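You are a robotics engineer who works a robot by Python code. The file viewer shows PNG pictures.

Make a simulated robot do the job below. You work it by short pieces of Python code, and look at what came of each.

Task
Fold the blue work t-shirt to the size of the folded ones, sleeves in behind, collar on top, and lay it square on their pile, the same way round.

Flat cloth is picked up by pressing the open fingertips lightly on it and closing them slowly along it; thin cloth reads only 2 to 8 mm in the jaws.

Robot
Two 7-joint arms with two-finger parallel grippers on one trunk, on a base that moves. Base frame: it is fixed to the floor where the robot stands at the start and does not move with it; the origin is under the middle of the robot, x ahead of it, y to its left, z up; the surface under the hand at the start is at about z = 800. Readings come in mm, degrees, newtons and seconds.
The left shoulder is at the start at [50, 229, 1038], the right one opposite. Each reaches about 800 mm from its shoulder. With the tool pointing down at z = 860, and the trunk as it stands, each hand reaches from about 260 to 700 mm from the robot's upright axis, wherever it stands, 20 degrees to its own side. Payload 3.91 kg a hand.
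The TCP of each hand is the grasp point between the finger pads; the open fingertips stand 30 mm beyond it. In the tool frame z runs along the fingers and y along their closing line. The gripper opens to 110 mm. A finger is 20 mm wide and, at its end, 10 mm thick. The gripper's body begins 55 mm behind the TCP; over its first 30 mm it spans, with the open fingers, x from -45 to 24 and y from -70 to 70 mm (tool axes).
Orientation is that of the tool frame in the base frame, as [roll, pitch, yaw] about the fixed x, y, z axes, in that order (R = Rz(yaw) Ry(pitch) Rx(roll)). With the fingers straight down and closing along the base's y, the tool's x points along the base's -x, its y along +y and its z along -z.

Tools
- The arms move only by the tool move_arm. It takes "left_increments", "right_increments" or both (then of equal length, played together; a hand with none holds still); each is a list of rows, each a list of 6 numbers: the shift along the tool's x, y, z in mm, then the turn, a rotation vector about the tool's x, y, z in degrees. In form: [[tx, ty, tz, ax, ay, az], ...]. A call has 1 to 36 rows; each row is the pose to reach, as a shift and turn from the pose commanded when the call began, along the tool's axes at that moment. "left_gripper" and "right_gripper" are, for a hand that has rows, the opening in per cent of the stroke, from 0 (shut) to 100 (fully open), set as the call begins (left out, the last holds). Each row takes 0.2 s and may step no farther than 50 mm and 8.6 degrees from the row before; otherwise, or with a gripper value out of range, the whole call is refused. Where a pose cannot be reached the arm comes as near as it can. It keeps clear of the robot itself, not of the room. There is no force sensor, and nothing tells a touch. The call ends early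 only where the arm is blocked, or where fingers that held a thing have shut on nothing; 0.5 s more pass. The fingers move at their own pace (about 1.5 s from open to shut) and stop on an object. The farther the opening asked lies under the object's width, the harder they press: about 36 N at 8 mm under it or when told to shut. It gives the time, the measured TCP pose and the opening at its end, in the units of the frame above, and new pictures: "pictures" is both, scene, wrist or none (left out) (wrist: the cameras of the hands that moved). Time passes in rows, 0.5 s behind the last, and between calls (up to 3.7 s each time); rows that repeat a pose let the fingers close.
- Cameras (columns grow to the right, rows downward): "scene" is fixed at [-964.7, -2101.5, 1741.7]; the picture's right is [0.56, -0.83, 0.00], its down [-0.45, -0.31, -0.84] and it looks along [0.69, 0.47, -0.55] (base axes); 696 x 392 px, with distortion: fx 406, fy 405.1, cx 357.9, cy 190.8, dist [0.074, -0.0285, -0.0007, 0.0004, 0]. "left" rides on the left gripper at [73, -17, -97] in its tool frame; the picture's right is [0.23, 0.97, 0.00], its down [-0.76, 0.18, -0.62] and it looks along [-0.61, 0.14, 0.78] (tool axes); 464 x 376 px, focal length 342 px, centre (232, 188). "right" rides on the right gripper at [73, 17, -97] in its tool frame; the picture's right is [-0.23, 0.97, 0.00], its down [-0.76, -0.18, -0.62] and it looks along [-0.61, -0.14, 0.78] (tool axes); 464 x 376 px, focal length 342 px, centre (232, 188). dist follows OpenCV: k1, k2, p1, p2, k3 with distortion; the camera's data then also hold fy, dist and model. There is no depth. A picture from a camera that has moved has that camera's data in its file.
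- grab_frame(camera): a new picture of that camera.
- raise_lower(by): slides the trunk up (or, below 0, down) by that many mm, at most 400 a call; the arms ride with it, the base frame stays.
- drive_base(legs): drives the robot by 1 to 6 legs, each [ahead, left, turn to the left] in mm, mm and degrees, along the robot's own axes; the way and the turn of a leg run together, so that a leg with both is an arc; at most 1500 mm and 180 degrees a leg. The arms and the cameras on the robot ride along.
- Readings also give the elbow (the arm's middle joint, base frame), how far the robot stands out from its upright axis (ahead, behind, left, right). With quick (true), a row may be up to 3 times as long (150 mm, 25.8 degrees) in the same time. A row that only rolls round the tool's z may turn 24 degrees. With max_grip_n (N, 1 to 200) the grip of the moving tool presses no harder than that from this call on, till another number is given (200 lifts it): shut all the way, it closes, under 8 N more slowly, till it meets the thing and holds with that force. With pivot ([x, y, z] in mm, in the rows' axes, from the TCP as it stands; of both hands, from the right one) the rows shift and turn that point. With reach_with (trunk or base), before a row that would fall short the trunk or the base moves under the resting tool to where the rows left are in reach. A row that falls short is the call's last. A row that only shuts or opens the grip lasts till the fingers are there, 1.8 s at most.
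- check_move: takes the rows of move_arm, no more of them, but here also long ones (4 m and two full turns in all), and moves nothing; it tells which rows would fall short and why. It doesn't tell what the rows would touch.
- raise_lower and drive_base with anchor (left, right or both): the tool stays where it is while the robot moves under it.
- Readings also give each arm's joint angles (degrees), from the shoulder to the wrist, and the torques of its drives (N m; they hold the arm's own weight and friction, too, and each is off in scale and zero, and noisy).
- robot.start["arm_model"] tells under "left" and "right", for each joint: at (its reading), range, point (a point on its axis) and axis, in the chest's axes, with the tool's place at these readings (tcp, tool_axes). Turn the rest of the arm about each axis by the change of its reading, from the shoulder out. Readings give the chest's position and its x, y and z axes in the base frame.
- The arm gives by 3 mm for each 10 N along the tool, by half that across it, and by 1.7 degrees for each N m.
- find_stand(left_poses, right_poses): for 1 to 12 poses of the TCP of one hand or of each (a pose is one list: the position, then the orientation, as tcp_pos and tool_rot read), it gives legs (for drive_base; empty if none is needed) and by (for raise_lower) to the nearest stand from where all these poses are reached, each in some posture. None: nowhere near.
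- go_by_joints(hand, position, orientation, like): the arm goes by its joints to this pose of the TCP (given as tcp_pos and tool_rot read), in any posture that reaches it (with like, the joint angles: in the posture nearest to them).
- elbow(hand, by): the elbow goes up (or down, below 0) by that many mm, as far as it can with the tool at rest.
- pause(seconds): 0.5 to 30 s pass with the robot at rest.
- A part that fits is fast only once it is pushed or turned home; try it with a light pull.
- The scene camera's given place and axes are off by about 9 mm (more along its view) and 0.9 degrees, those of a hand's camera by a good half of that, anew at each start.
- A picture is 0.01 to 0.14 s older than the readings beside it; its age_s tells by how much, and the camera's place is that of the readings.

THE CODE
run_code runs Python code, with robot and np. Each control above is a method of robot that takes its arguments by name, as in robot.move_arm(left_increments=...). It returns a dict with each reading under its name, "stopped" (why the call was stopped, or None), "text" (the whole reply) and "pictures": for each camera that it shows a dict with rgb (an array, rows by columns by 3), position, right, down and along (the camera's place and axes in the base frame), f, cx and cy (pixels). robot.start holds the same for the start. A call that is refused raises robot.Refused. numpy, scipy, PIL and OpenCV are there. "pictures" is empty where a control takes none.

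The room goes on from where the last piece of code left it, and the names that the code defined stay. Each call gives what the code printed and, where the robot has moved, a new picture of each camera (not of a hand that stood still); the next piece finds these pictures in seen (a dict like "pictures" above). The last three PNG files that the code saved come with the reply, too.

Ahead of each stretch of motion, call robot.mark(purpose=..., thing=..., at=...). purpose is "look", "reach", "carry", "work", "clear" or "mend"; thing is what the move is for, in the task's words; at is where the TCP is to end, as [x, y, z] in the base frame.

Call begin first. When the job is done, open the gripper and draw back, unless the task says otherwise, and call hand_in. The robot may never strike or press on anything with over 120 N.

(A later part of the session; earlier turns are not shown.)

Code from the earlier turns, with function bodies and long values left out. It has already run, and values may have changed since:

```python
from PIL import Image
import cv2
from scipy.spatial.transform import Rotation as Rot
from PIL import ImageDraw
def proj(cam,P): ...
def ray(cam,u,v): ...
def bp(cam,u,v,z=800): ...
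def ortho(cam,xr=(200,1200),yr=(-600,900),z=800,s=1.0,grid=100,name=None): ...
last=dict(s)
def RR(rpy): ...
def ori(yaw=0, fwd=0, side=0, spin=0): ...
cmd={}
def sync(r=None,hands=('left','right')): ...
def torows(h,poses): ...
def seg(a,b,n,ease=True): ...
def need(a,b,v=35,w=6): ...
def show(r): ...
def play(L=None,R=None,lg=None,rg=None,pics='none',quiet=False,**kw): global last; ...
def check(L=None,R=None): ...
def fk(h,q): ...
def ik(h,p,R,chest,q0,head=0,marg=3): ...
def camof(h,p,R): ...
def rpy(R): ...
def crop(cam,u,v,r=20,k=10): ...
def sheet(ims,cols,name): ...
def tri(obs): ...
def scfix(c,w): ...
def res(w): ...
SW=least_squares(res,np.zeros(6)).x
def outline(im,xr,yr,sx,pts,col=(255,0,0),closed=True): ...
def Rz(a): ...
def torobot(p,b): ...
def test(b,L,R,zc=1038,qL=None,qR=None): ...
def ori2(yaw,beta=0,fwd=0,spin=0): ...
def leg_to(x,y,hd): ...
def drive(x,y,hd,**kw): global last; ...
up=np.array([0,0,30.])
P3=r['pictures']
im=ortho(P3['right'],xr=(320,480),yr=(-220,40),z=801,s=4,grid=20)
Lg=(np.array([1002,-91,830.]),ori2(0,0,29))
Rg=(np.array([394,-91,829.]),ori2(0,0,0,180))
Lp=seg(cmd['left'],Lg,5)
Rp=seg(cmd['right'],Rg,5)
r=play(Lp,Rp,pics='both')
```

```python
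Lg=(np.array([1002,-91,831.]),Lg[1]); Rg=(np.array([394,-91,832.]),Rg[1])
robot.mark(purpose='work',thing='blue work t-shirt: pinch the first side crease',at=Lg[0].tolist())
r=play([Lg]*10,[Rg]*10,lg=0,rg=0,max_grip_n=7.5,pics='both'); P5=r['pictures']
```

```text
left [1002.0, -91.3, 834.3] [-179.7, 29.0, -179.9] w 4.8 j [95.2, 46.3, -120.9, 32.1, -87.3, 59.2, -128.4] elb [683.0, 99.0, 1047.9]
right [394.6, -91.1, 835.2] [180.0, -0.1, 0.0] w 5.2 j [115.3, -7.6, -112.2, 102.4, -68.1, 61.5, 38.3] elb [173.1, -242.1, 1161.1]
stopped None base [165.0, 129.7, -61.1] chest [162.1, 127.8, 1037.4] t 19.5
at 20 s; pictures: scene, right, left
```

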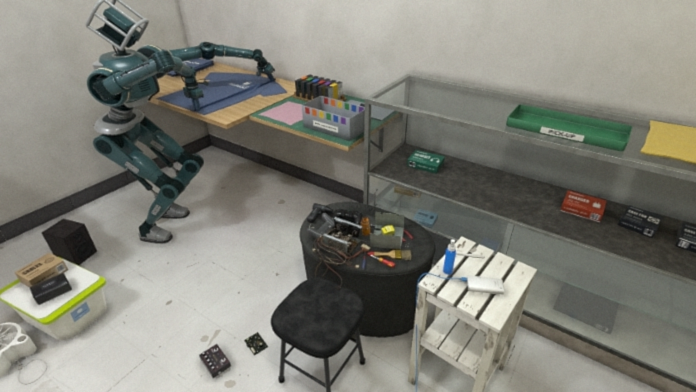

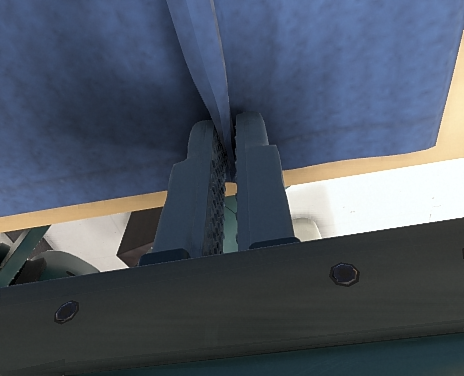

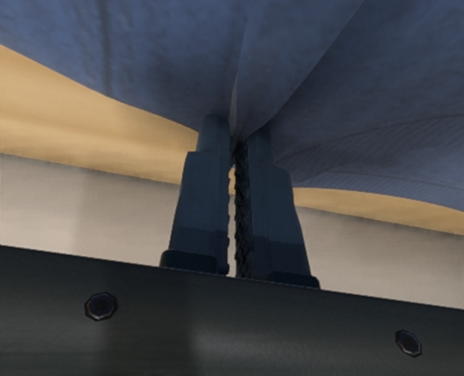

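```python
from scipy.interpolate import PchipInterpolator
SPAN=607.4
def pair(c,phi,beta,span=None,fl=29,fr=0):
    span=span or SPAN
    u=Rz(phi).apply([1.,0,0]); c=np.asarray(c,float)
    Rl=ori2(phi,beta,fl); Rr=ori2(phi,beta,fr,180)
    return (c+u*span/2,Rl),(c-u*span/2,Rr)
def spline(keys,n,ease=0.6,ts=None):
    keys=np.array(keys,float)
    if ts is None:
        ts=np.r_[0,np.cumsum(np.linalg.norm(np.diff(keys[:,:3],axis=0),axis=1)+1e-3)]
    ts=np.array(ts,float); ts=ts/ts[-1]
    f=PchipInterpolator(ts,keys); t=np.arange(1,n+1)/n
    t=(1-ease)*t+ease*(0.5-0.5*np.cos(np.pi*t))
    return f(t)
def sim(h,poses,chest,head,q0,every=4):
    q=np.array(q0,float); worst=0
    for i,(p,R) in enumerate(poses):
        q,e,a=ik(h,p,R,chest,q,head); worst=max(worst,e)
        if i%every==every-1 or i==len(poses)-1 or e>2: print(h,i,np.round(p),q.round().astype(int),f'e{e:.0f}/{a:.0f}','elb',fk(h,q)[2][3].round())
    return q
K=spline([[698,-91,834,0,0],[692,-91,900,0,0],[620,-105,1080,6,15],[490,-175,1260,19,40]],22)
Lp,Rp=map(list,zip(*[pair(k[:3],k[3],k[4]) for k in K]))
check(Lp,Rp)
qL=sim('left',Lp,last['chest position'],-61.1,last['left_joint angles'],6); qR=sim('right',Rp,last['chest position'],-61.1,last['right_joint angles'],6)
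b=(162.1,127.8,-61.1); c1=torobot(K[-1][:3],b); print(c1)
c2=c1+[140,38,180]
K2=spline([[*c2,80,40],[900,38,1350,90,62]],10); K3=spline([[900,38,1350,90,62],[800,38,1200,90,50],[560,38,930,90,25],[410,38,840,90,15]],20)
L2,R2=map(list,zip(*[pair(k[:3],k[3],k[4]) for k in np.r_[K2,K3]]))
sim('left',L2,[140,38,1218],0,qL,5); sim('right',R2,[140,38,1218],0,qR,5);
```

```text
every row is in reach
left 5 [988. -90. 937.] [ 110   50 -122   41  -91   70 -127] e0/0 elb [254. 454.  63.]
left 11 [ 914.  -72. 1094.] [ 135   60 -119   66  -97   84 -108] e0/0 elb [177. 488. 114.]
left 17 [ 821.  -72. 1218.] [ 149   59 -113   79  -98   93  -85] e0/0 elb [147. 484. 148.]
left 21 [ 777.  -76. 1260.] [ 153   56 -111   83  -99   96  -74] e0/0 elb [142. 475. 166.]
right 5 [380. -94. 937.] [ 124   -1 -102  103  -59   73   34] e0/0 elb [ 308. -204.  171.]
right 11 [ 311. -142. 1094.] [141  13 -92 105 -55  93  22] e0/0 elb [ 244. -280.  238.]
right 17 [ 235. -230. 1218.] [149  29 -89 101 -66 106  -5] e0/0 elb [ 194. -363.  241.]
right 21 [ 203. -274. 1260.] [150  36 -89  98 -74 106 -19] e0/0 elb [ 179. -394.  229.]
[ 423.55895224  140.72691275 1260.        ]
left 4 [ 758.  411. 1395.] [ 136   40 -113   71 -108   77  -55] e0/0 elb [228. 414. 174.]
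left 9 [ 900.  342. 1350.] [ 116   11 -113   28 -113   60  -49] e0/0 elb [330. 271. 127.]
left 14 [ 827.  342. 1237.] [ 120   30 -119   72 -119   70  -28] e0/0 elb [297. 367. 129.]
left 19 [ 689.  342. 1058.] [ 115   42 -128  106 -124   79  -10] e0/0 elb [273. 426.  89.]
left 24 [528. 342. 907.] [ 100   46 -138  125 -133   82    7] e0/0 elb [272. 444.  26.]
left 29 [410. 342. 840.] [  86   46 -144  133 -143   86   20] e0/0 elb [273. 443. -31.]
right 4 [ 705. -194. 1395.] [134  41 -98  86 -97  80 -40] e0/0 elb [ 230. -417.  170.]
right 9 [ 900. -266. 1350.] [114  26 -95  38 -96  50 -74] e0/0 elb [ 314. -345.  114.]
right 14 [ 827. -266. 1237.] [ 112   45 -102   75 -106   53  -52] e0/0 elb [ 268. -433.   85.]
right 19 [ 689. -266. 1058.] [ 105   63 -110  108 -116   57  -35] e0/0 elb [ 206. -495.   35.]
right 24 [ 528. -266.  907.] [  91   74 -121  127 -132   56  -21] e0/0 elb [ 153. -522.   -8.]
right 29 [ 410. -266.  840.] [  79   79 -130  135 -150   54  -11] e0/0 elb [ 118. -531.  -26.]
at 20 s; pictures: scene
```

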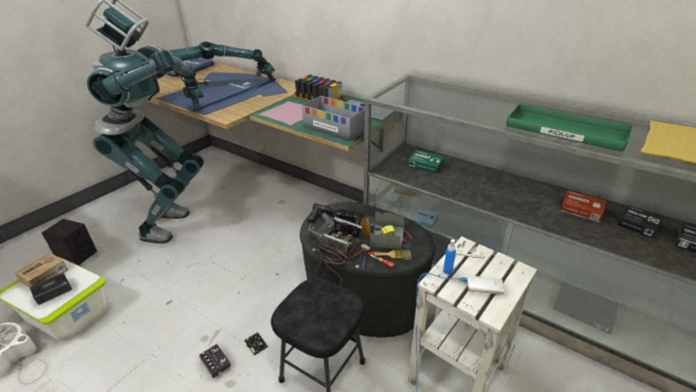

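```python
robot.mark(purpose='work',thing='blue work t-shirt: lift it by the first side crease',at=Lp[-1][0].round().tolist())
r=play([Lp[0]]+Lp,[Rp[0]]+Rp,lg=0,rg=0,max_grip_n=200,pics='both'); P6=r['pictures']
def zoom(c,box=(90,0,370,200),k=5,name='a.png'):
    Image.fromarray(c['rgb'][box[1]:box[3],box[0]:box[2]]).resize(((box[2]-box[0])*k,(box[3]-box[1])*k),Image.BICUBIC).save(name)
zoom(P6['scene'])
```

```text
left [777.2, -76.0, 1259.7] [-136.4, 22.0, -141.4] w 4.4 j [152.9, 55.7, -110.8, 83.0, -99.1, 96.4, -74.0] elb [647.0, 232.0, 1203.9]
right [202.7, -274.1, 1259.6] [140.0, 0.1, 18.6] w 4.4 j [149.9, 35.9, -88.0, 98.4, -74.4, 107.1, -18.1] elb [-94.9, -222.1, 1265.0]
stopped None base [165.0, 129.7, -61.2] chest [162.8, 127.5, 1037.7] t 24.8
at 25 s; pictures: scene, right, left, a.png
```

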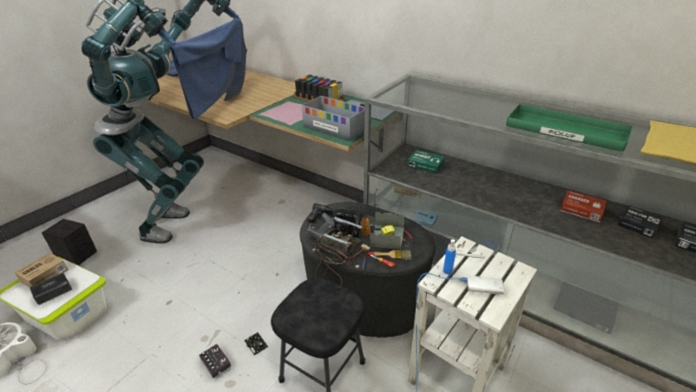

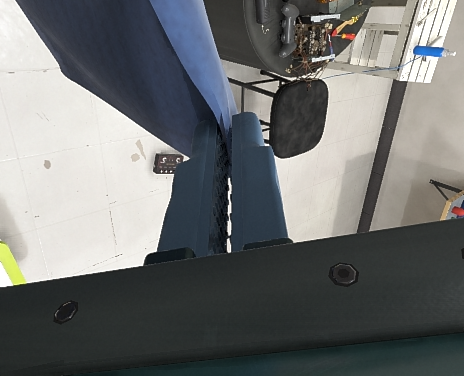

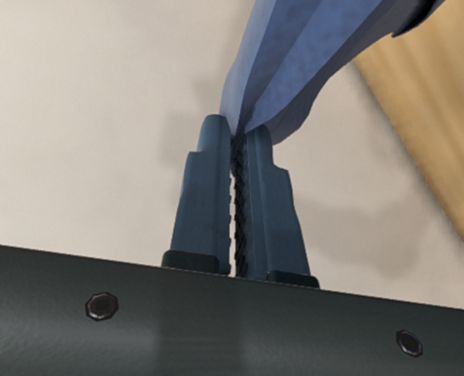

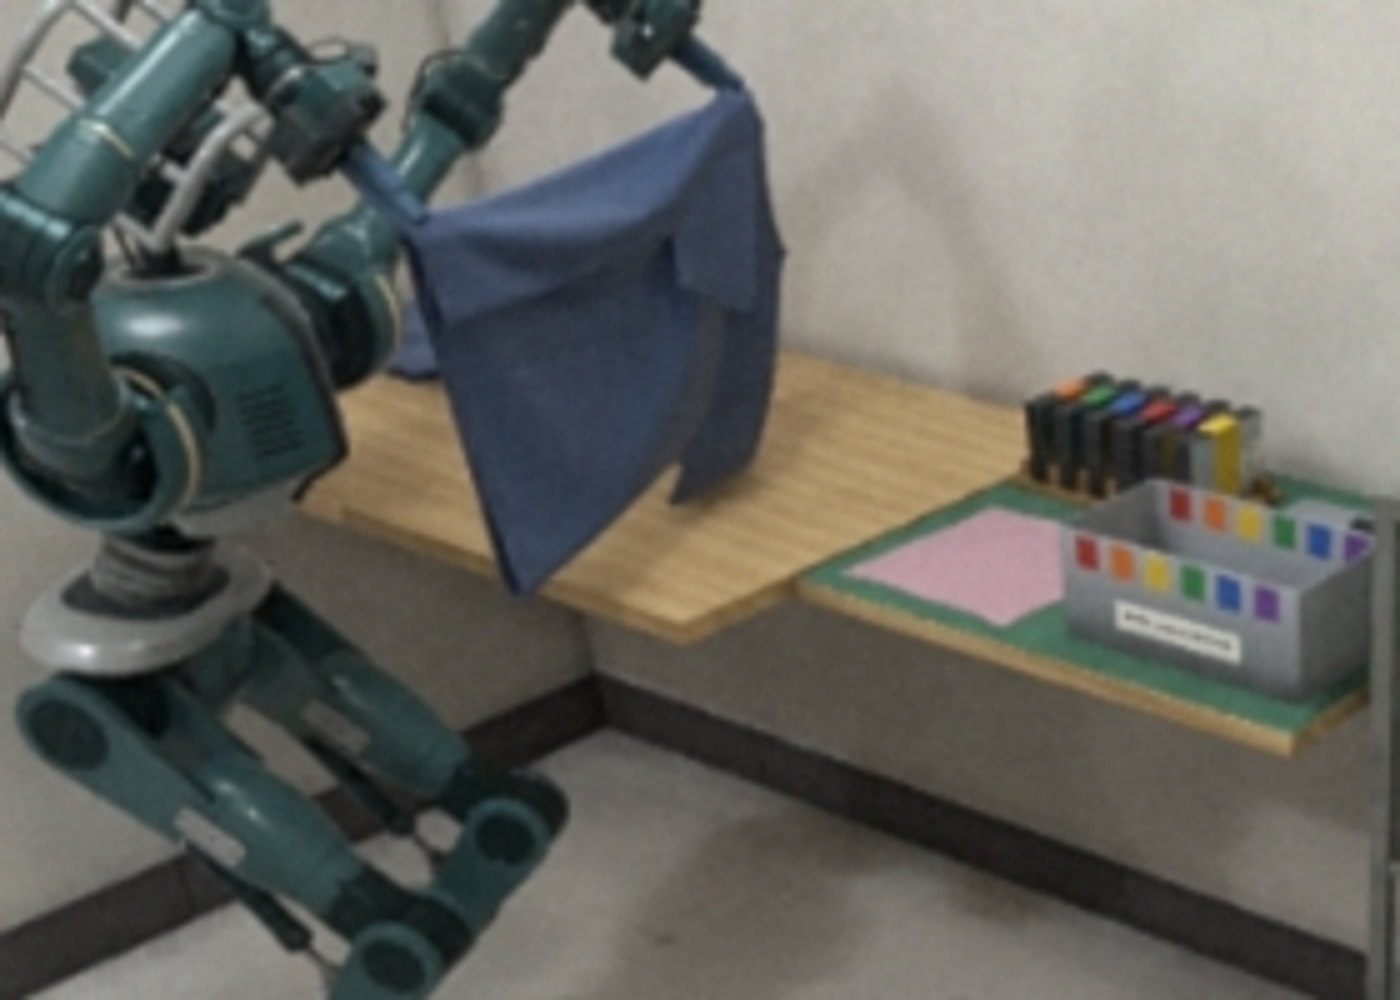

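```python
robot.mark(purpose='carry',thing='blue work t-shirt, to lay it face down along the table',at=[610,480,1440])
r=drive(140,38,0)
if not r['stopped']:
    r=robot.raise_lower(by=170); last=r; sync(r); show(r)
zoom(robot.grab_frame(camera='scene')['pictures']['scene'])
```

```text
leg [ 26.4 -96.2  61.2]
left [605.9, 483.0, 1259.6] [-136.3, 22.0, -79.3] w 4.4 j [152.9, 55.8, -110.8, 83.0, -99.2, 96.3, -74.0] elb [273.1, 512.9, 1203.1]
right [512.1, -117.4, 1260.0] [140.0, 0.1, 81.2] w 4.4 j [149.8, 36.0, -87.8, 98.5, -74.3, 107.0, -18.5] elb [327.9, -357.0, 1264.9]
stopped None base [140.6, 34.4, 1.2] chest [138.7, 35.0, 1037.7] t 28.2
left [606.2, 483.3, 1428.8] [-136.3, 22.0, -79.3] w 4.4 j [153.0, 55.9, -111.0, 83.1, -99.1, 96.2, -74.0] elb [272.1, 513.0, 1372.9]
right [513.0, -117.1, 1428.6] [140.1, 0.1, 81.2] w 4.4 j [149.8, 36.0, -88.0, 98.7, -74.3, 106.8, -18.4] elb [328.0, -356.9, 1435.0]
stopped None base [140.7, 34.3, 1.2] chest [139.0, 35.1, 1207.7] t 30.9
at 31 s; pictures: scene, right, left, a.png
```

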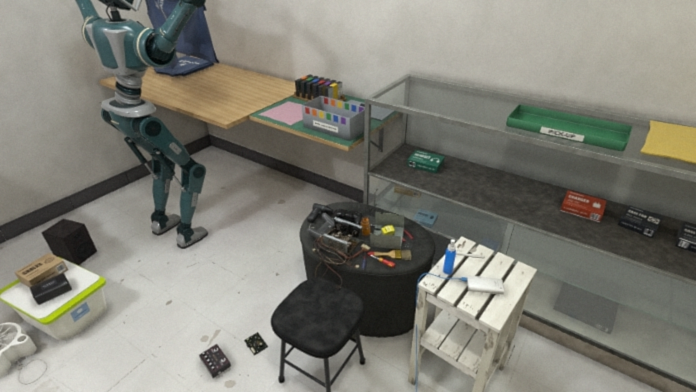

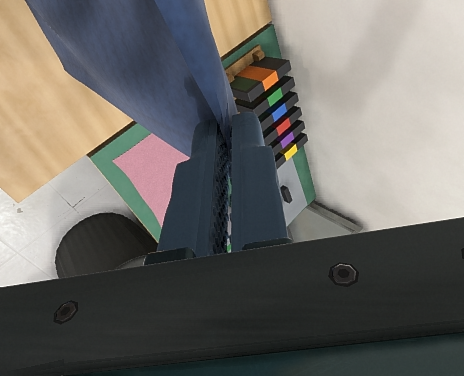

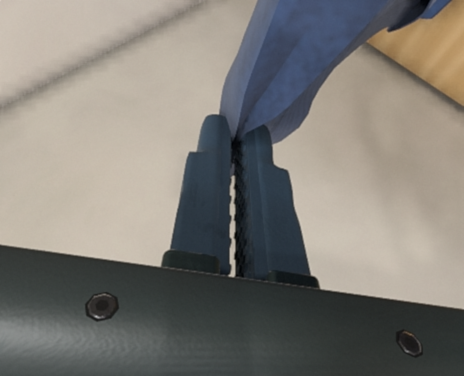

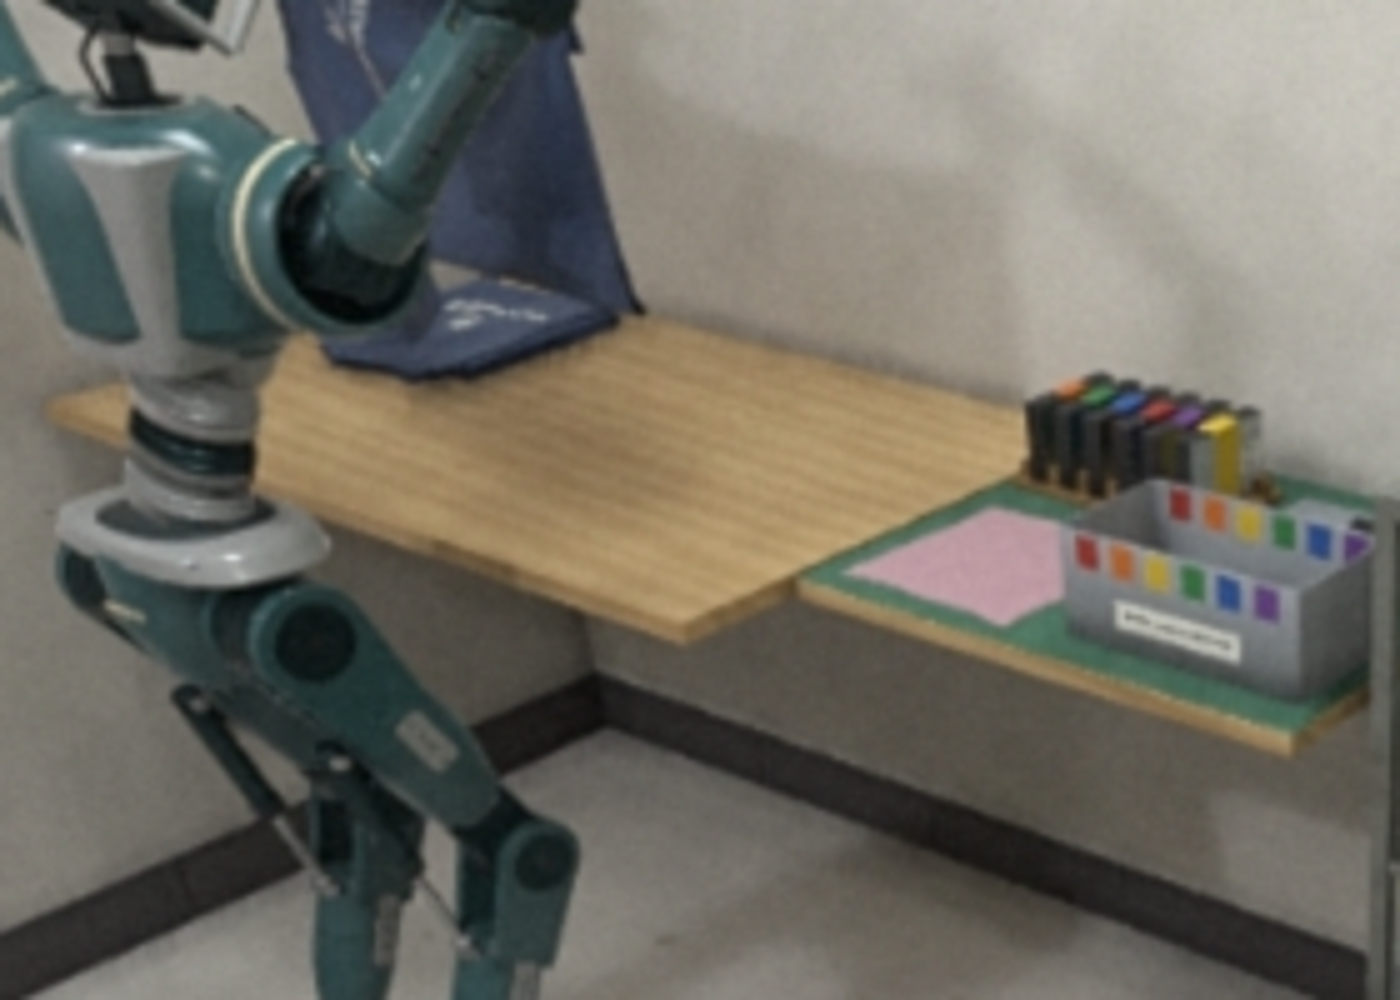

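```python
c0=(cmd['left'][0]+cmd['right'][0])/2; d0=cmd['left'][0]-cmd['right'][0]; ph0=np.degrees(np.arctan2(d0[1],d0[0])); print(c0,ph0,np.linalg.norm(d0))
K=spline([[*c0,ph0,40,607.4],[760,80,1400,87,55,610],[900,40,1335,90,62,612]],16,ease=0.9)
Lp,Rp=map(list,zip(*[pair(k[:3],k[3],k[4],k[5]) for k in K]))
c=check(Lp,Rp)
if 'every row' in c['text']:
    robot.mark(purpose='carry',thing='blue work t-shirt, to lay it face down along the table',at=Lp[-1][0].round().tolist())
    r=play(Lp,Rp,pics='both'); zoom(r['pictures']['scene'])
```

```text
[ 559.6  183.1 1428.7] 81.1764071801054 607.5906845895515
every row is in reach
left [899.7, 345.0, 1335.4] [-115.0, 13.2, -64.2] w 4.4 j [114.2, 9.4, -110.5, 24.9, -114.3, 59.1, -51.5] elb [468.1, 303.0, 1328.0]
right [899.5, -265.9, 1336.6] [118.1, 0.1, 90.1] w 4.4 j [112.9, 28.1, -92.2, 40.6, -99.6, 50.9, -72.7] elb [456.0, -316.9, 1316.9]
stopped None base [140.6, 34.3, 1.2] chest [138.8, 35.0, 1207.6] t 37.7
at 38 s; pictures: scene, right, left, a.png
```

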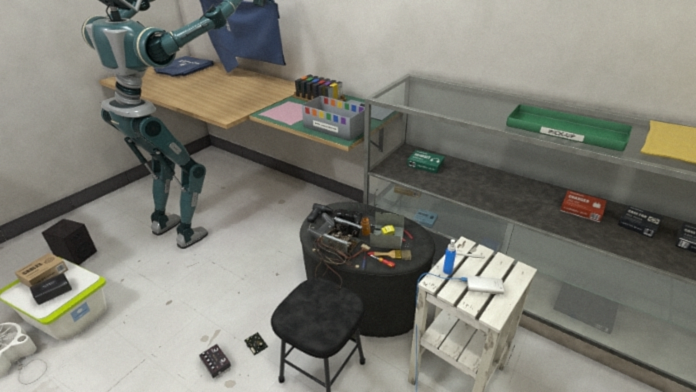

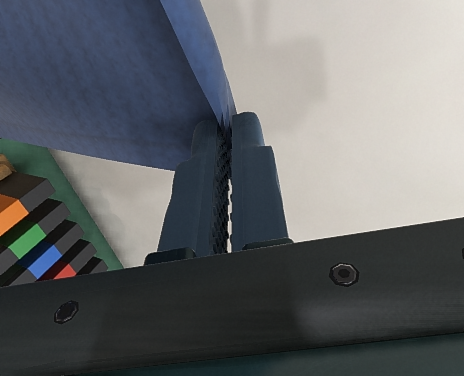

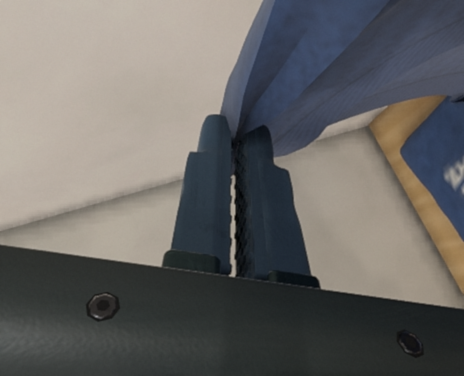

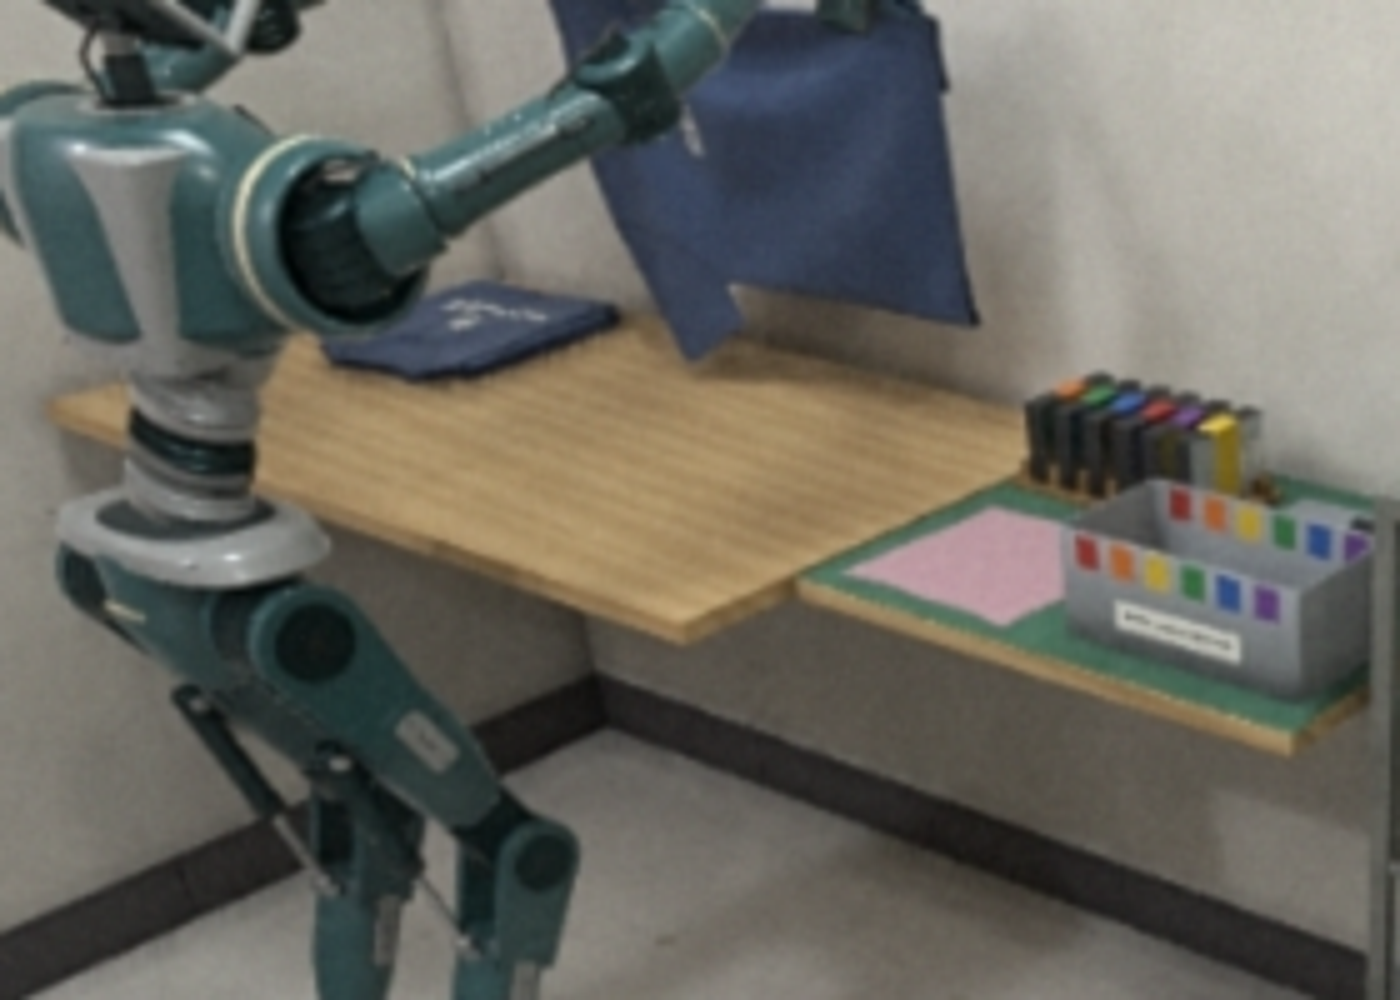

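```python
def SC(c=None): return scfix(c or robot.grab_frame(camera='scene')['pictures']['scene'],SW)
def bpx(cam,u,v,x):
    d=ray(cam,u,v); return cam['position']+d*(x-cam['position'][0])/d[0]
c=SC()
ys=np.arange(550,-450,-1.); zs=np.arange(1400,760,-1.)
Z,Y=np.meshgrid(zs,ys,indexing='ij'); uv=proj(c,np.stack([np.full_like(Z,930),Y,Z],-1)).astype(np.float32)
im=Image.fromarray(cv2.remap(c['rgb'],uv[...,0],uv[...,1],cv2.INTER_CUBIC)); d=ImageDraw.Draw(im,'RGBA')
for z in range(800,1400,100): d.line([(0,1400-z),(1000,1400-z)],fill=(255,255,0,80)); d.text((0,1400-z),str(z))
for y in range(-400,550,100): d.line([(550-y,0),(550-y,640)],fill=(255,255,0,80)); d.text((550-y,0),str(y))
im.resize((1500,960)).save('a.png')
print(last['left_joint torques'],last['right_joint torques'])
```

```text
[17.96, 1.8, 2.18, -3.39, -1.03, -0.56, -0.02] [15.76, -1.46, 3.93, -0.16, -0.4, -0.9, 0.02]
at 41 s; pictures: a.png
```

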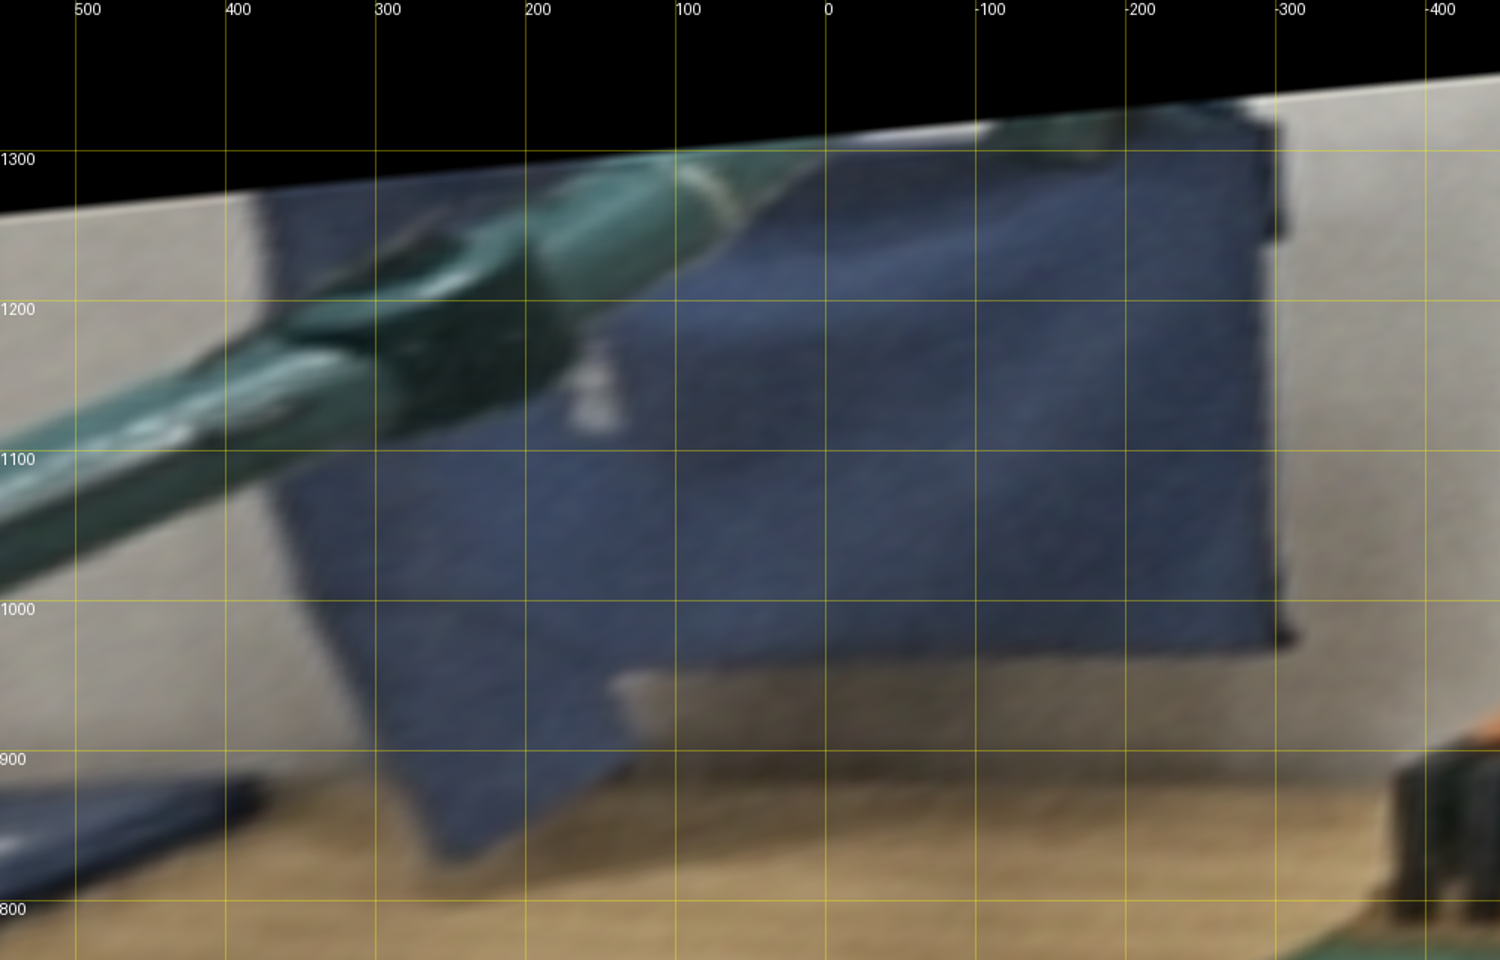

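```python
K=spline([[900,40,1335,90,62,612],[885,40,1308,90,61,613],[835,40,1268,90,58,614],[650,40,1110,90,42,615]],12,ease=0.5)
Lp,Rp=map(list,zip(*[pair(k[:3],k[3],k[4],k[5]) for k in K]))
c=check(Lp,Rp)
if 'every row' in c['text']:
    robot.mark(purpose='work',thing='blue work t-shirt: lay it face down with one side folded in',at=[395,347,842])
    r=play(Lp,Rp,pics='both'); zoom(r['pictures']['scene'])
```

```text
every row is in reach
left [649.4, 347.0, 1110.5] [-133.9, 21.0, -69.4] w 4.1 j [121.3, 49.2, -122.9, 116.7, -124.5, 85.9, -10.8] elb [369.9, 492.1, 1310.0]
right [649.7, -267.9, 1111.6] [137.8, 0.1, 90.0] w 4.4 j [112.5, 71.6, -106.7, 119.9, -115.6, 64.0, -33.8] elb [307.9, -479.0, 1247.1]
stopped None base [140.6, 34.3, 1.2] chest [138.9, 35.0, 1207.6] t 43.9
at 44 s; pictures: scene, right, left, a.png
```

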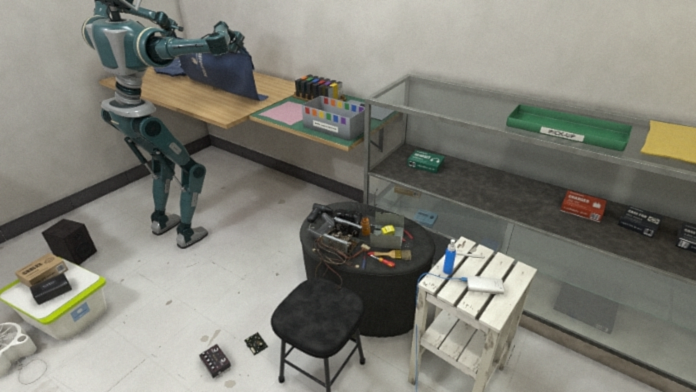

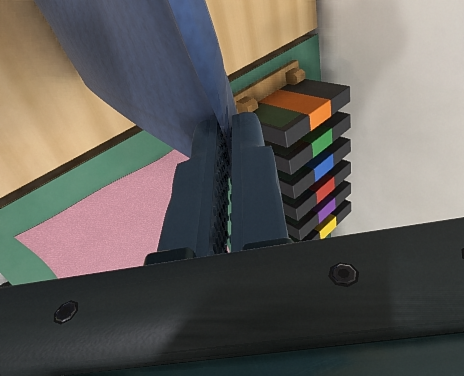

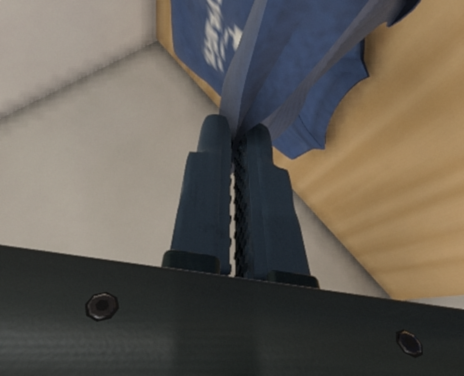

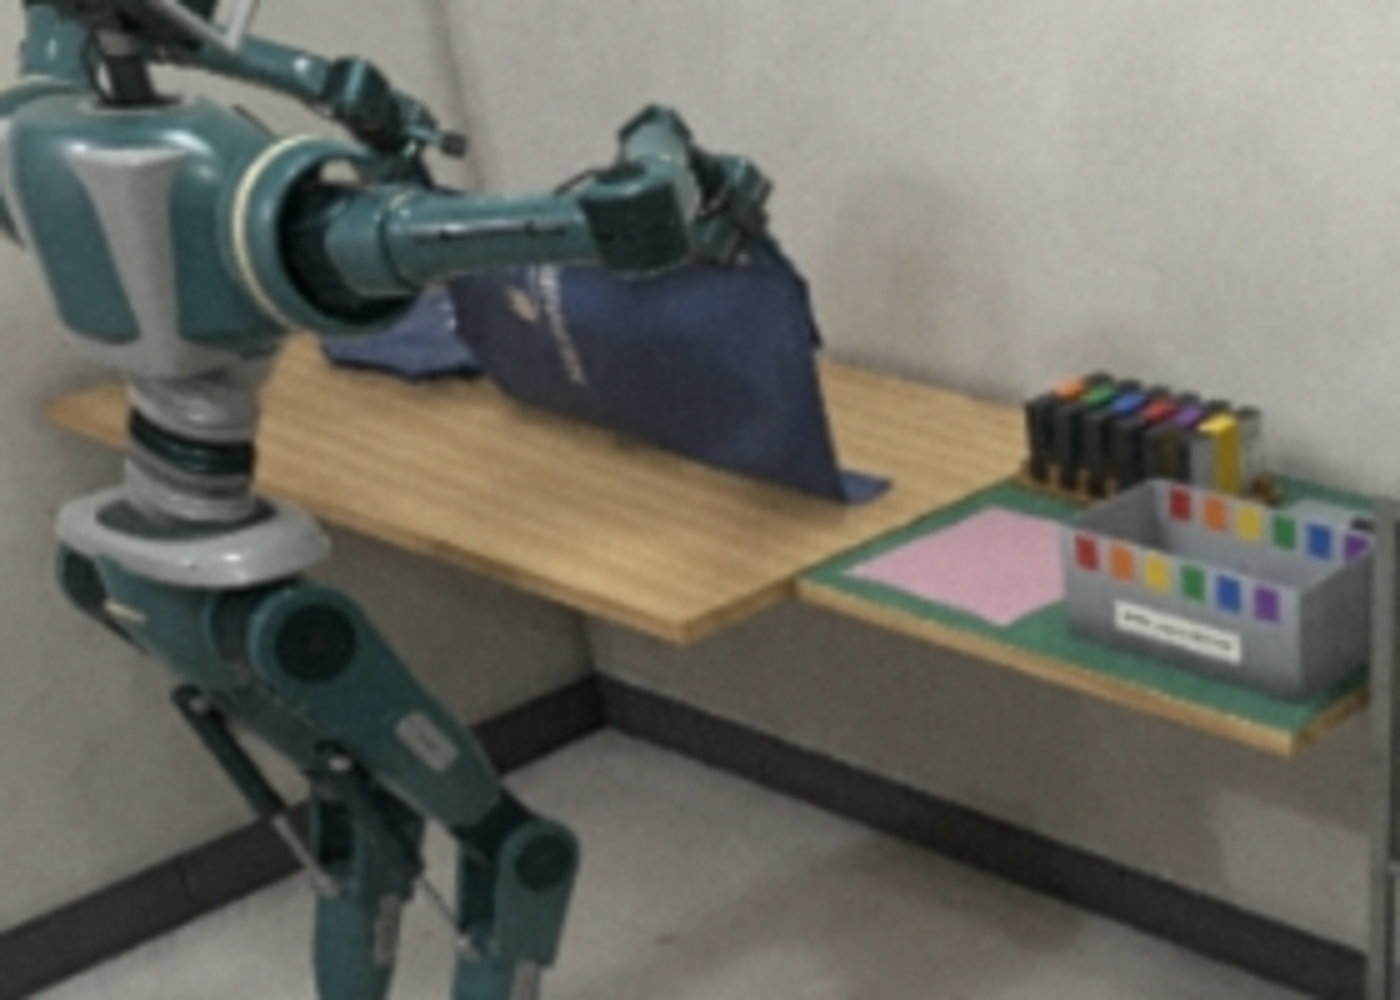

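```python
c=SC(r['pictures']['scene']); print(bp(c,90+890.5/5-.5,483.5/5-.5,802))
for be in (15,25,30):
    K=spline([[650,40,1110,90,42,615],[500,40,950,90,33,613],[410,40,860,90,be,611],[388,40,841,90,be,610]],14,ease=0.6)
    Lp,Rp=map(list,zip(*[pair(k[:3],k[3],k[4],k[5]) for k in K]))
    print(be); check(Lp,Rp)
```

```text
[ 787.67325214 -269.42681131  802.        ]
15
every row is in reach
25
every row is in reach
30
every row is in reach
at 45 s; pictures: scene
```

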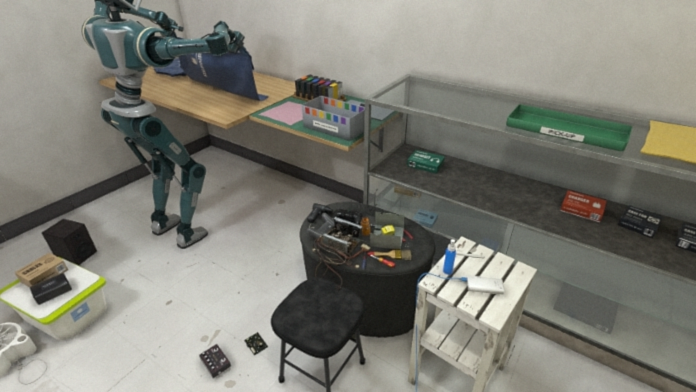

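```python
r=play(Lp,Rp,pics='both'); zoom(r['pictures']['scene']); P7=r['pictures']
ortho(SC(P7['scene']),xr=(250,1150),yr=(-450,800),s=1.2,name='b.png')
```

```text
left [387.8, 345.0, 841.1] [-146.6, 24.7, -74.7] w 4.1 j [79.0, 47.6, -146.9, 138.6, -164.4, 98.8, 32.4] elb [390.0, 489.9, 1149.8]
right [387.3, -265.4, 842.0] [149.9, 0.3, 89.8] w 4.4 j [-49.5, 29.2, 9.6, 142.2, -164.5, 62.9, -69.1] elb [4.1, -350.9, 1017.9]
stopped None base [140.7, 34.3, 1.2] chest [138.8, 35.1, 1207.9] t 50.6
at 51 s; pictures: scene, right, left, a.png, b.png
```

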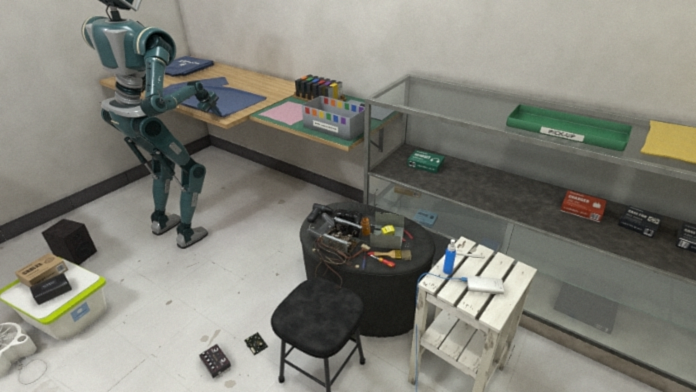

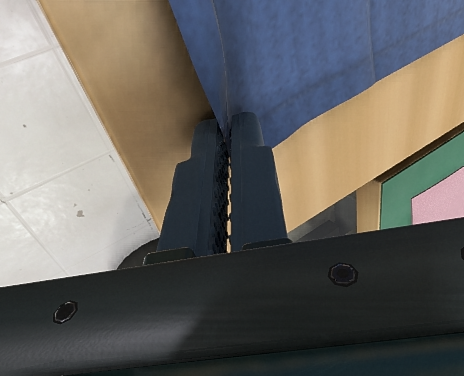

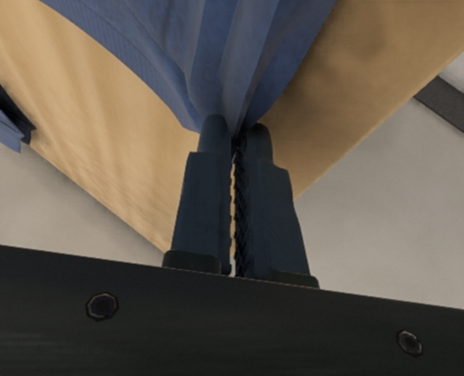

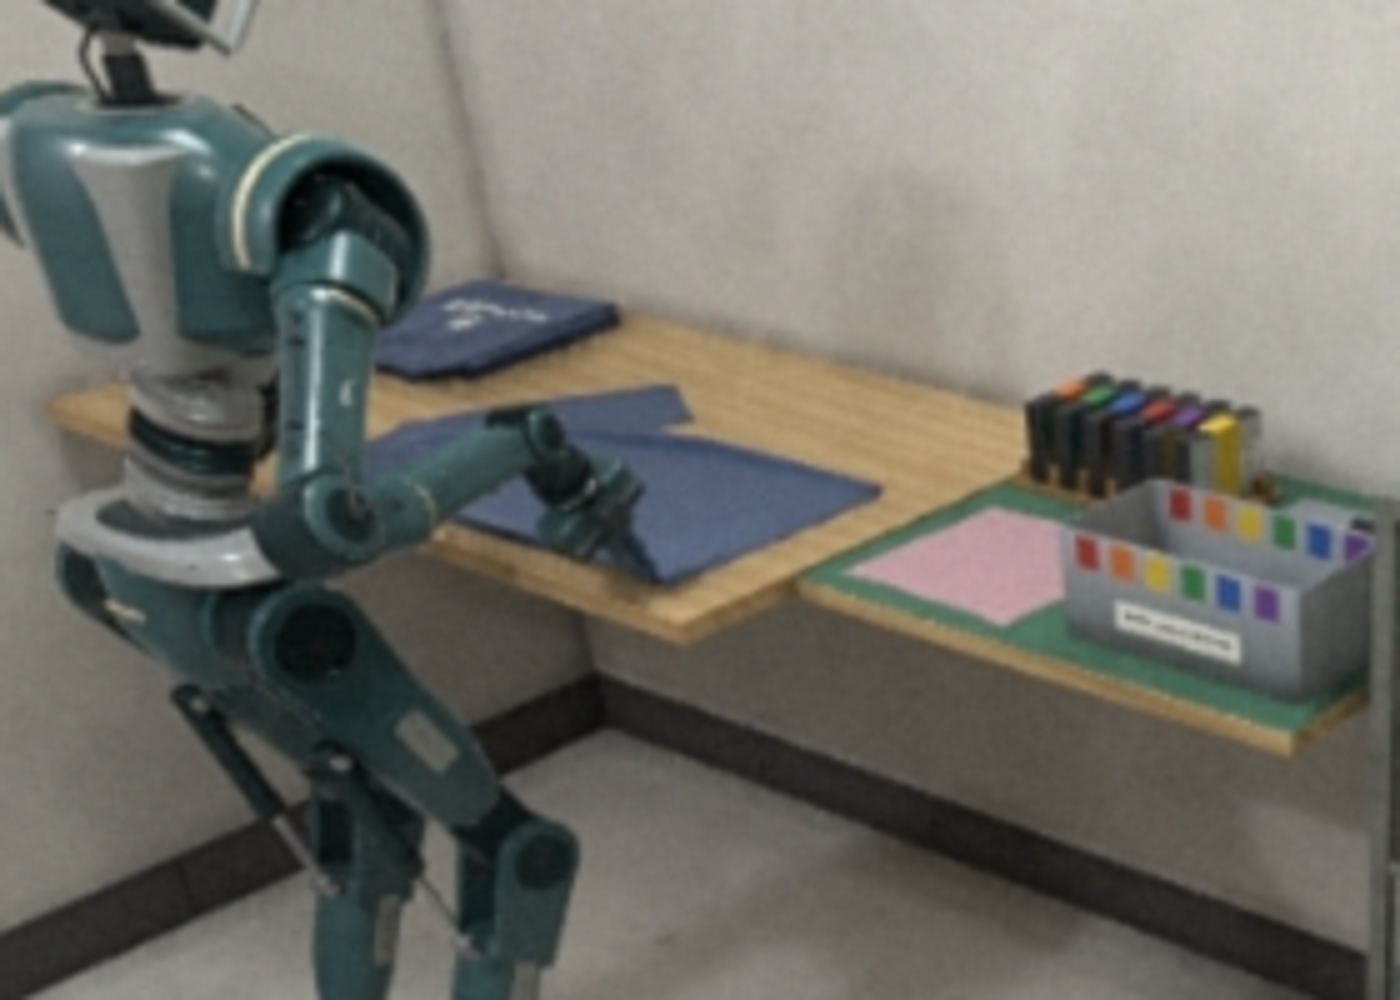

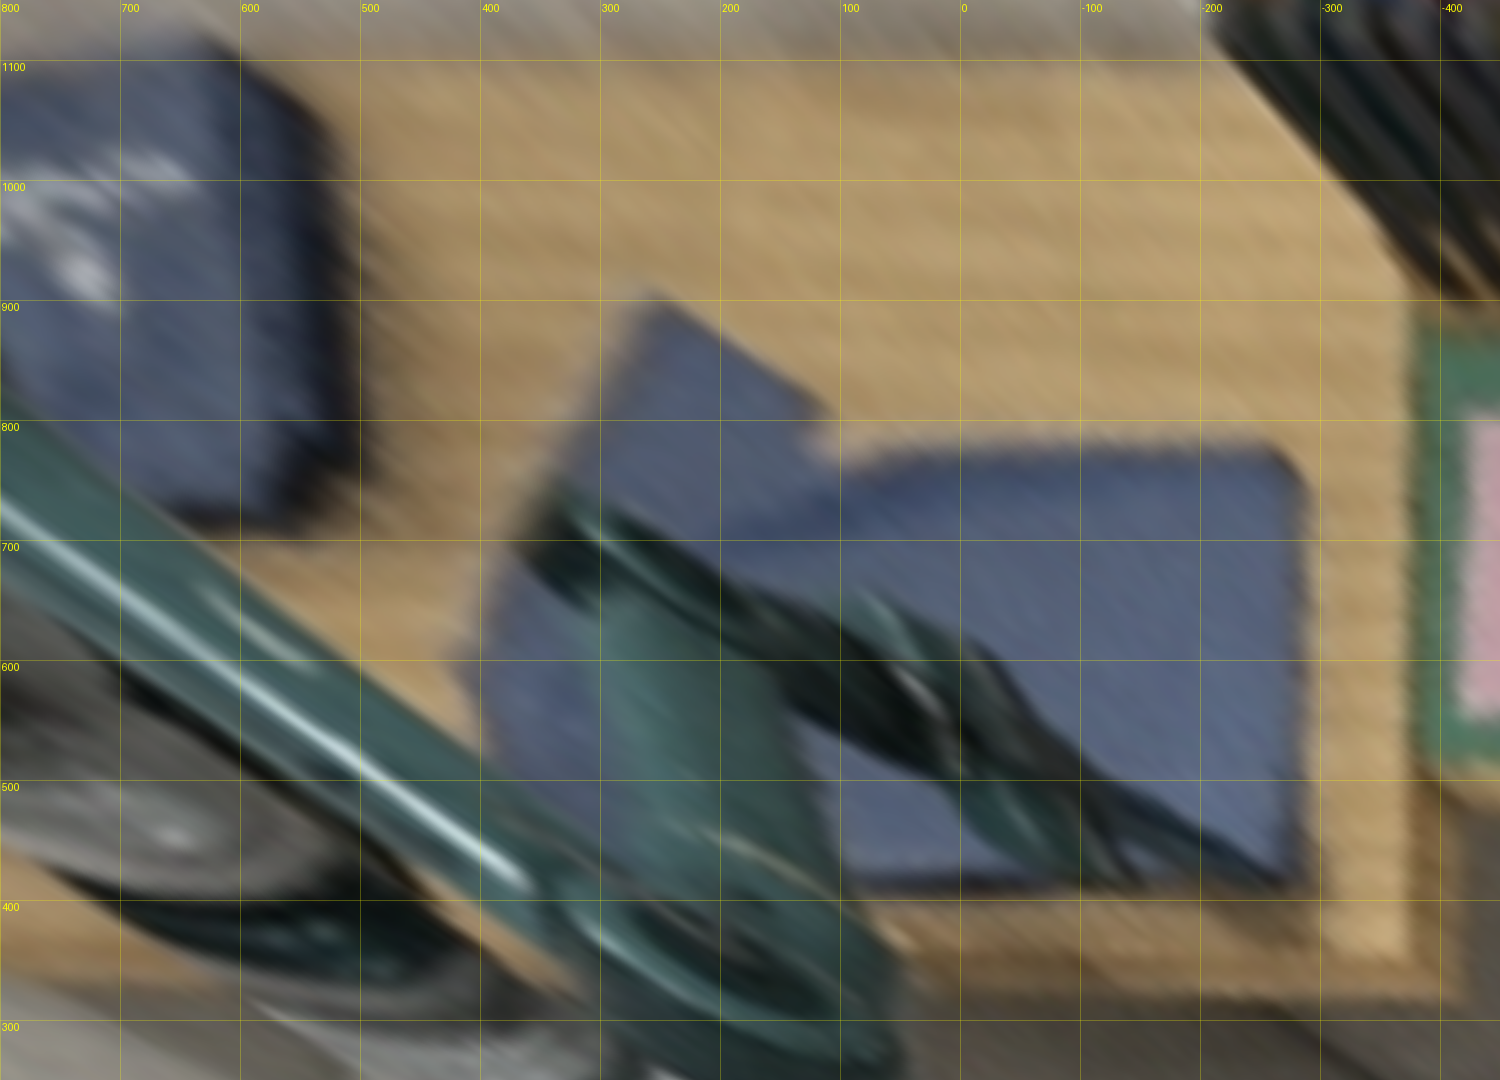

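```python
def path(start,keys,n,ease=0.7,ts=None):
    # smooth path through poses (p,R)
    ks=[start]+keys; R0=start[1]
    arr=[np.r_[np.asarray(p,float),(R*R0.inv()).as_rotvec(degrees=True)] for p,R in ks]
    if ts is None:
        a=np.array(arr); ts=np.r_[0,np.cumsum(np.maximum(np.linalg.norm(np.diff(a[:,:3],axis=0),axis=1),5*np.linalg.norm(np.diff(a[:,3:],axis=0),axis=1))+1e-3)]
    return [(k[:3],Rot.from_rotvec(k[3:],degrees=True)*R0) for k in spline(arr,n,ease,ts)]
L0,R0=cmd['left'],cmd['right']
Lp=[L0]*2+path(L0,[(L0[0]+[-4,2,14],ori2(90,27,27)),(L0[0]+[10,-5,70],ori2(90,18,20)),(np.array([630,190,1090.]),ori2(90,0,-8))],16)
Rp=[R0]*2+path(R0,[(R0[0]+[-4,0,14],ori2(90,27,0,180)),(R0[0]+[10,5,70],ori2(90,18,0,180)),(np.array([590,-150,1090.]),ori2(90,0,8,180))],16)
c=check(Lp,Rp)
if 'every row' in c['text']:
    robot.mark(purpose='clear',thing='blue work t-shirt: let go of the first crease',at=Lp[-1][0].round().tolist())
    r=play(Lp,Rp,lg=30,rg=30,pics='both'); P8=r['pictures']; zoom(P8['scene'])
    ortho(P8['left'],xr=(300,1000),yr=(-50,600),z=803,s=1.6,grid=50,name='b.png');ortho(P8['right'],xr=(300,1000),yr=(-450,200),z=803,s=1.6,grid=50,name='c.png')
```

```text
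left hand would fall short: row 5, 6, 7, 8, 9, 10, 11, 12, 13, 14 (row 5: joint 4 at its end (1 is at the shoulder); short by 20.0 mm and 4.0 degrees; another posture of the arm reaches the last pose; with reach_with the robot looks for a place from which the rows are in reach)
right hand would fall short: row 4, 5, 6, 7, 8, 9, 10, 11, 12, 13, 14, 15, 16, 17 (row 4: joint 4, 5 at its end (1 is at the shoulder); short by 13.0 mm and 2.0 degrees; another posture of the arm reaches the last pose; with reach_with the robot looks for a place from which the rows are in reach)
at 51 s; pictures: scene
```

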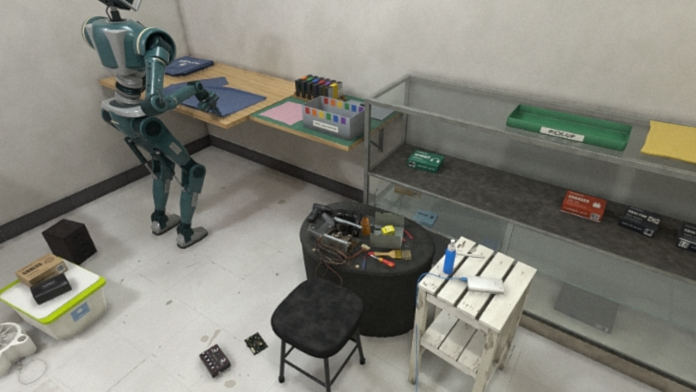

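```python
def tipose(tip,R): return (np.asarray(tip,float)-R.apply([0,0,30]),R)
def tipof(T): return T[0]+T[1].apply([0,0,30])
tl,tr=tipof(L0),tipof(R0); print(tl,tr)
Lp=[L0]*2+path(L0,[tipose(tl+[-2,0,16],ori2(90,20,26)),tipose(tl+[5,-3,50],ori2(90,5,20)),tipose(tl+[60,-25,120],ori2(90,0,10)),(np.array([630,190,1090.]),ori2(90,0,-8))],18)
Rp=[R0]*2+path(R0,[tipose(tr+[-2,0,16],ori2(90,20,0,180)),tipose(tr+[5,0,50],ori2(90,5,0,180)),tipose(tr+[60,15,120],ori2(90,0,2,180)),(np.array([590,-150,1090.]),ori2(90,0,8,180))],18)
c=check(Lp,Rp)
sim('right',Rp,last['chest position'],1.2,last['right_joint angles'],3);
```

```text
[401.11929561 359.54428861 818.27671345] [ 403.         -265.          815.01923789]
every row is in reach
right 0 [ 388. -265.  841.] [ -46   15   14  141 -161   66  -85] e4/0 elb [-151. -316. -221.]
right 1 [ 388. -265.  841.] [ -46   14   15  141 -161   67  -86] e4/0 elb [-151. -310. -223.]
right 2 [ 388. -265.  844.] [ -44   15   15  141 -160   71  -87] e7/1 elb [-143. -312. -229.]
right 3 [ 389. -265.  849.] [ -41   16   15  141 -159   76  -85] e10/1 elb [-130. -322. -236.]
right 4 [ 390. -265.  856.] [ -38   21   14  141 -156   83  -81] e12/1 elb [-111. -345. -239.]
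right 5 [ 392. -265.  864.] [ -33   28   12  141 -152   91  -74] e11/2 elb [ -83. -380. -237.]
right 6 [ 396. -265.  876.] [ -27   35    9  141 -146  100  -67] e7/1 elb [ -49. -409. -233.]
right 8 [ 415. -264.  909.] [ -14   43    4  140 -133  112  -57] e0/0 elb [  17. -443. -223.]
right 11 [ 480. -244.  983.] [  23   58  -19  130 -108  112  -40] e0/0 elb [ 134. -487. -151.]
right 14 [ 536. -206. 1041.] [ 52  54 -39 119 -98 112 -34] e0/0 elb [ 213. -471. -107.]
right 17 [ 576. -166. 1078.] [ 66  46 -48 109 -95 112 -32] e0/0 elb [ 263. -441.  -80.]
right 19 [ 590. -150. 1090.] [ 70  42 -50 105 -94 112 -32] e0/0 elb [ 279. -426.  -71.]
at 51 s; pictures: scene
```

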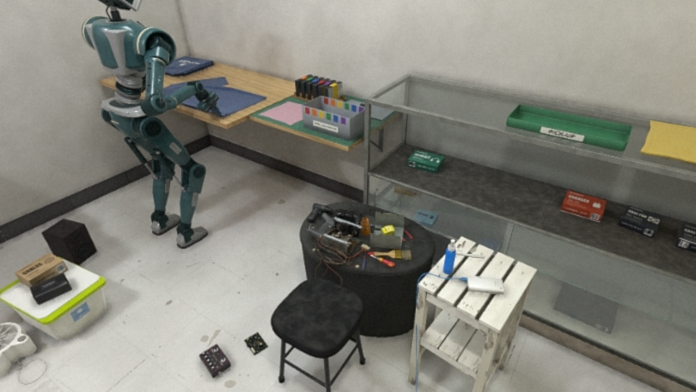

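```python
robot.mark(purpose='clear',thing='blue work t-shirt: let go of the first crease',at=Lp[-1][0].round().tolist())
r=play(Lp,Rp,lg=32,rg=32,pics='both'); P8=r['pictures']; zoom(P8['scene'])
ortho(P8['left'],xr=(300,1000),yr=(-50,600),z=803,s=1.6,grid=50,name='b.png');ortho(P8['right'],xr=(300,1000),yr=(-450,200),z=803,s=1.6,grid=50,name='c.png')
```

```text
left [629.5, 189.2, 1091.1] [-180.0, -7.8, -90.0] w 35.1 j [102.8, 37.4, -95.1, 91.7, -75.0, 86.2, -37.2] elb [433.1, 441.9, 1263.2]
right [589.4, -149.5, 1091.2] [179.9, -7.8, 89.9] w 35.1 j [76.6, 45.5, -59.0, 105.0, -89.6, 106.2, -31.2] elb [423.0, -397.9, 1164.2]
stopped None base [140.6, 34.3, 1.2] chest [138.7, 35.0, 1207.3] t 55.8
at 56 s; pictures: scene, right, left, a.png, b.png, c.png
```

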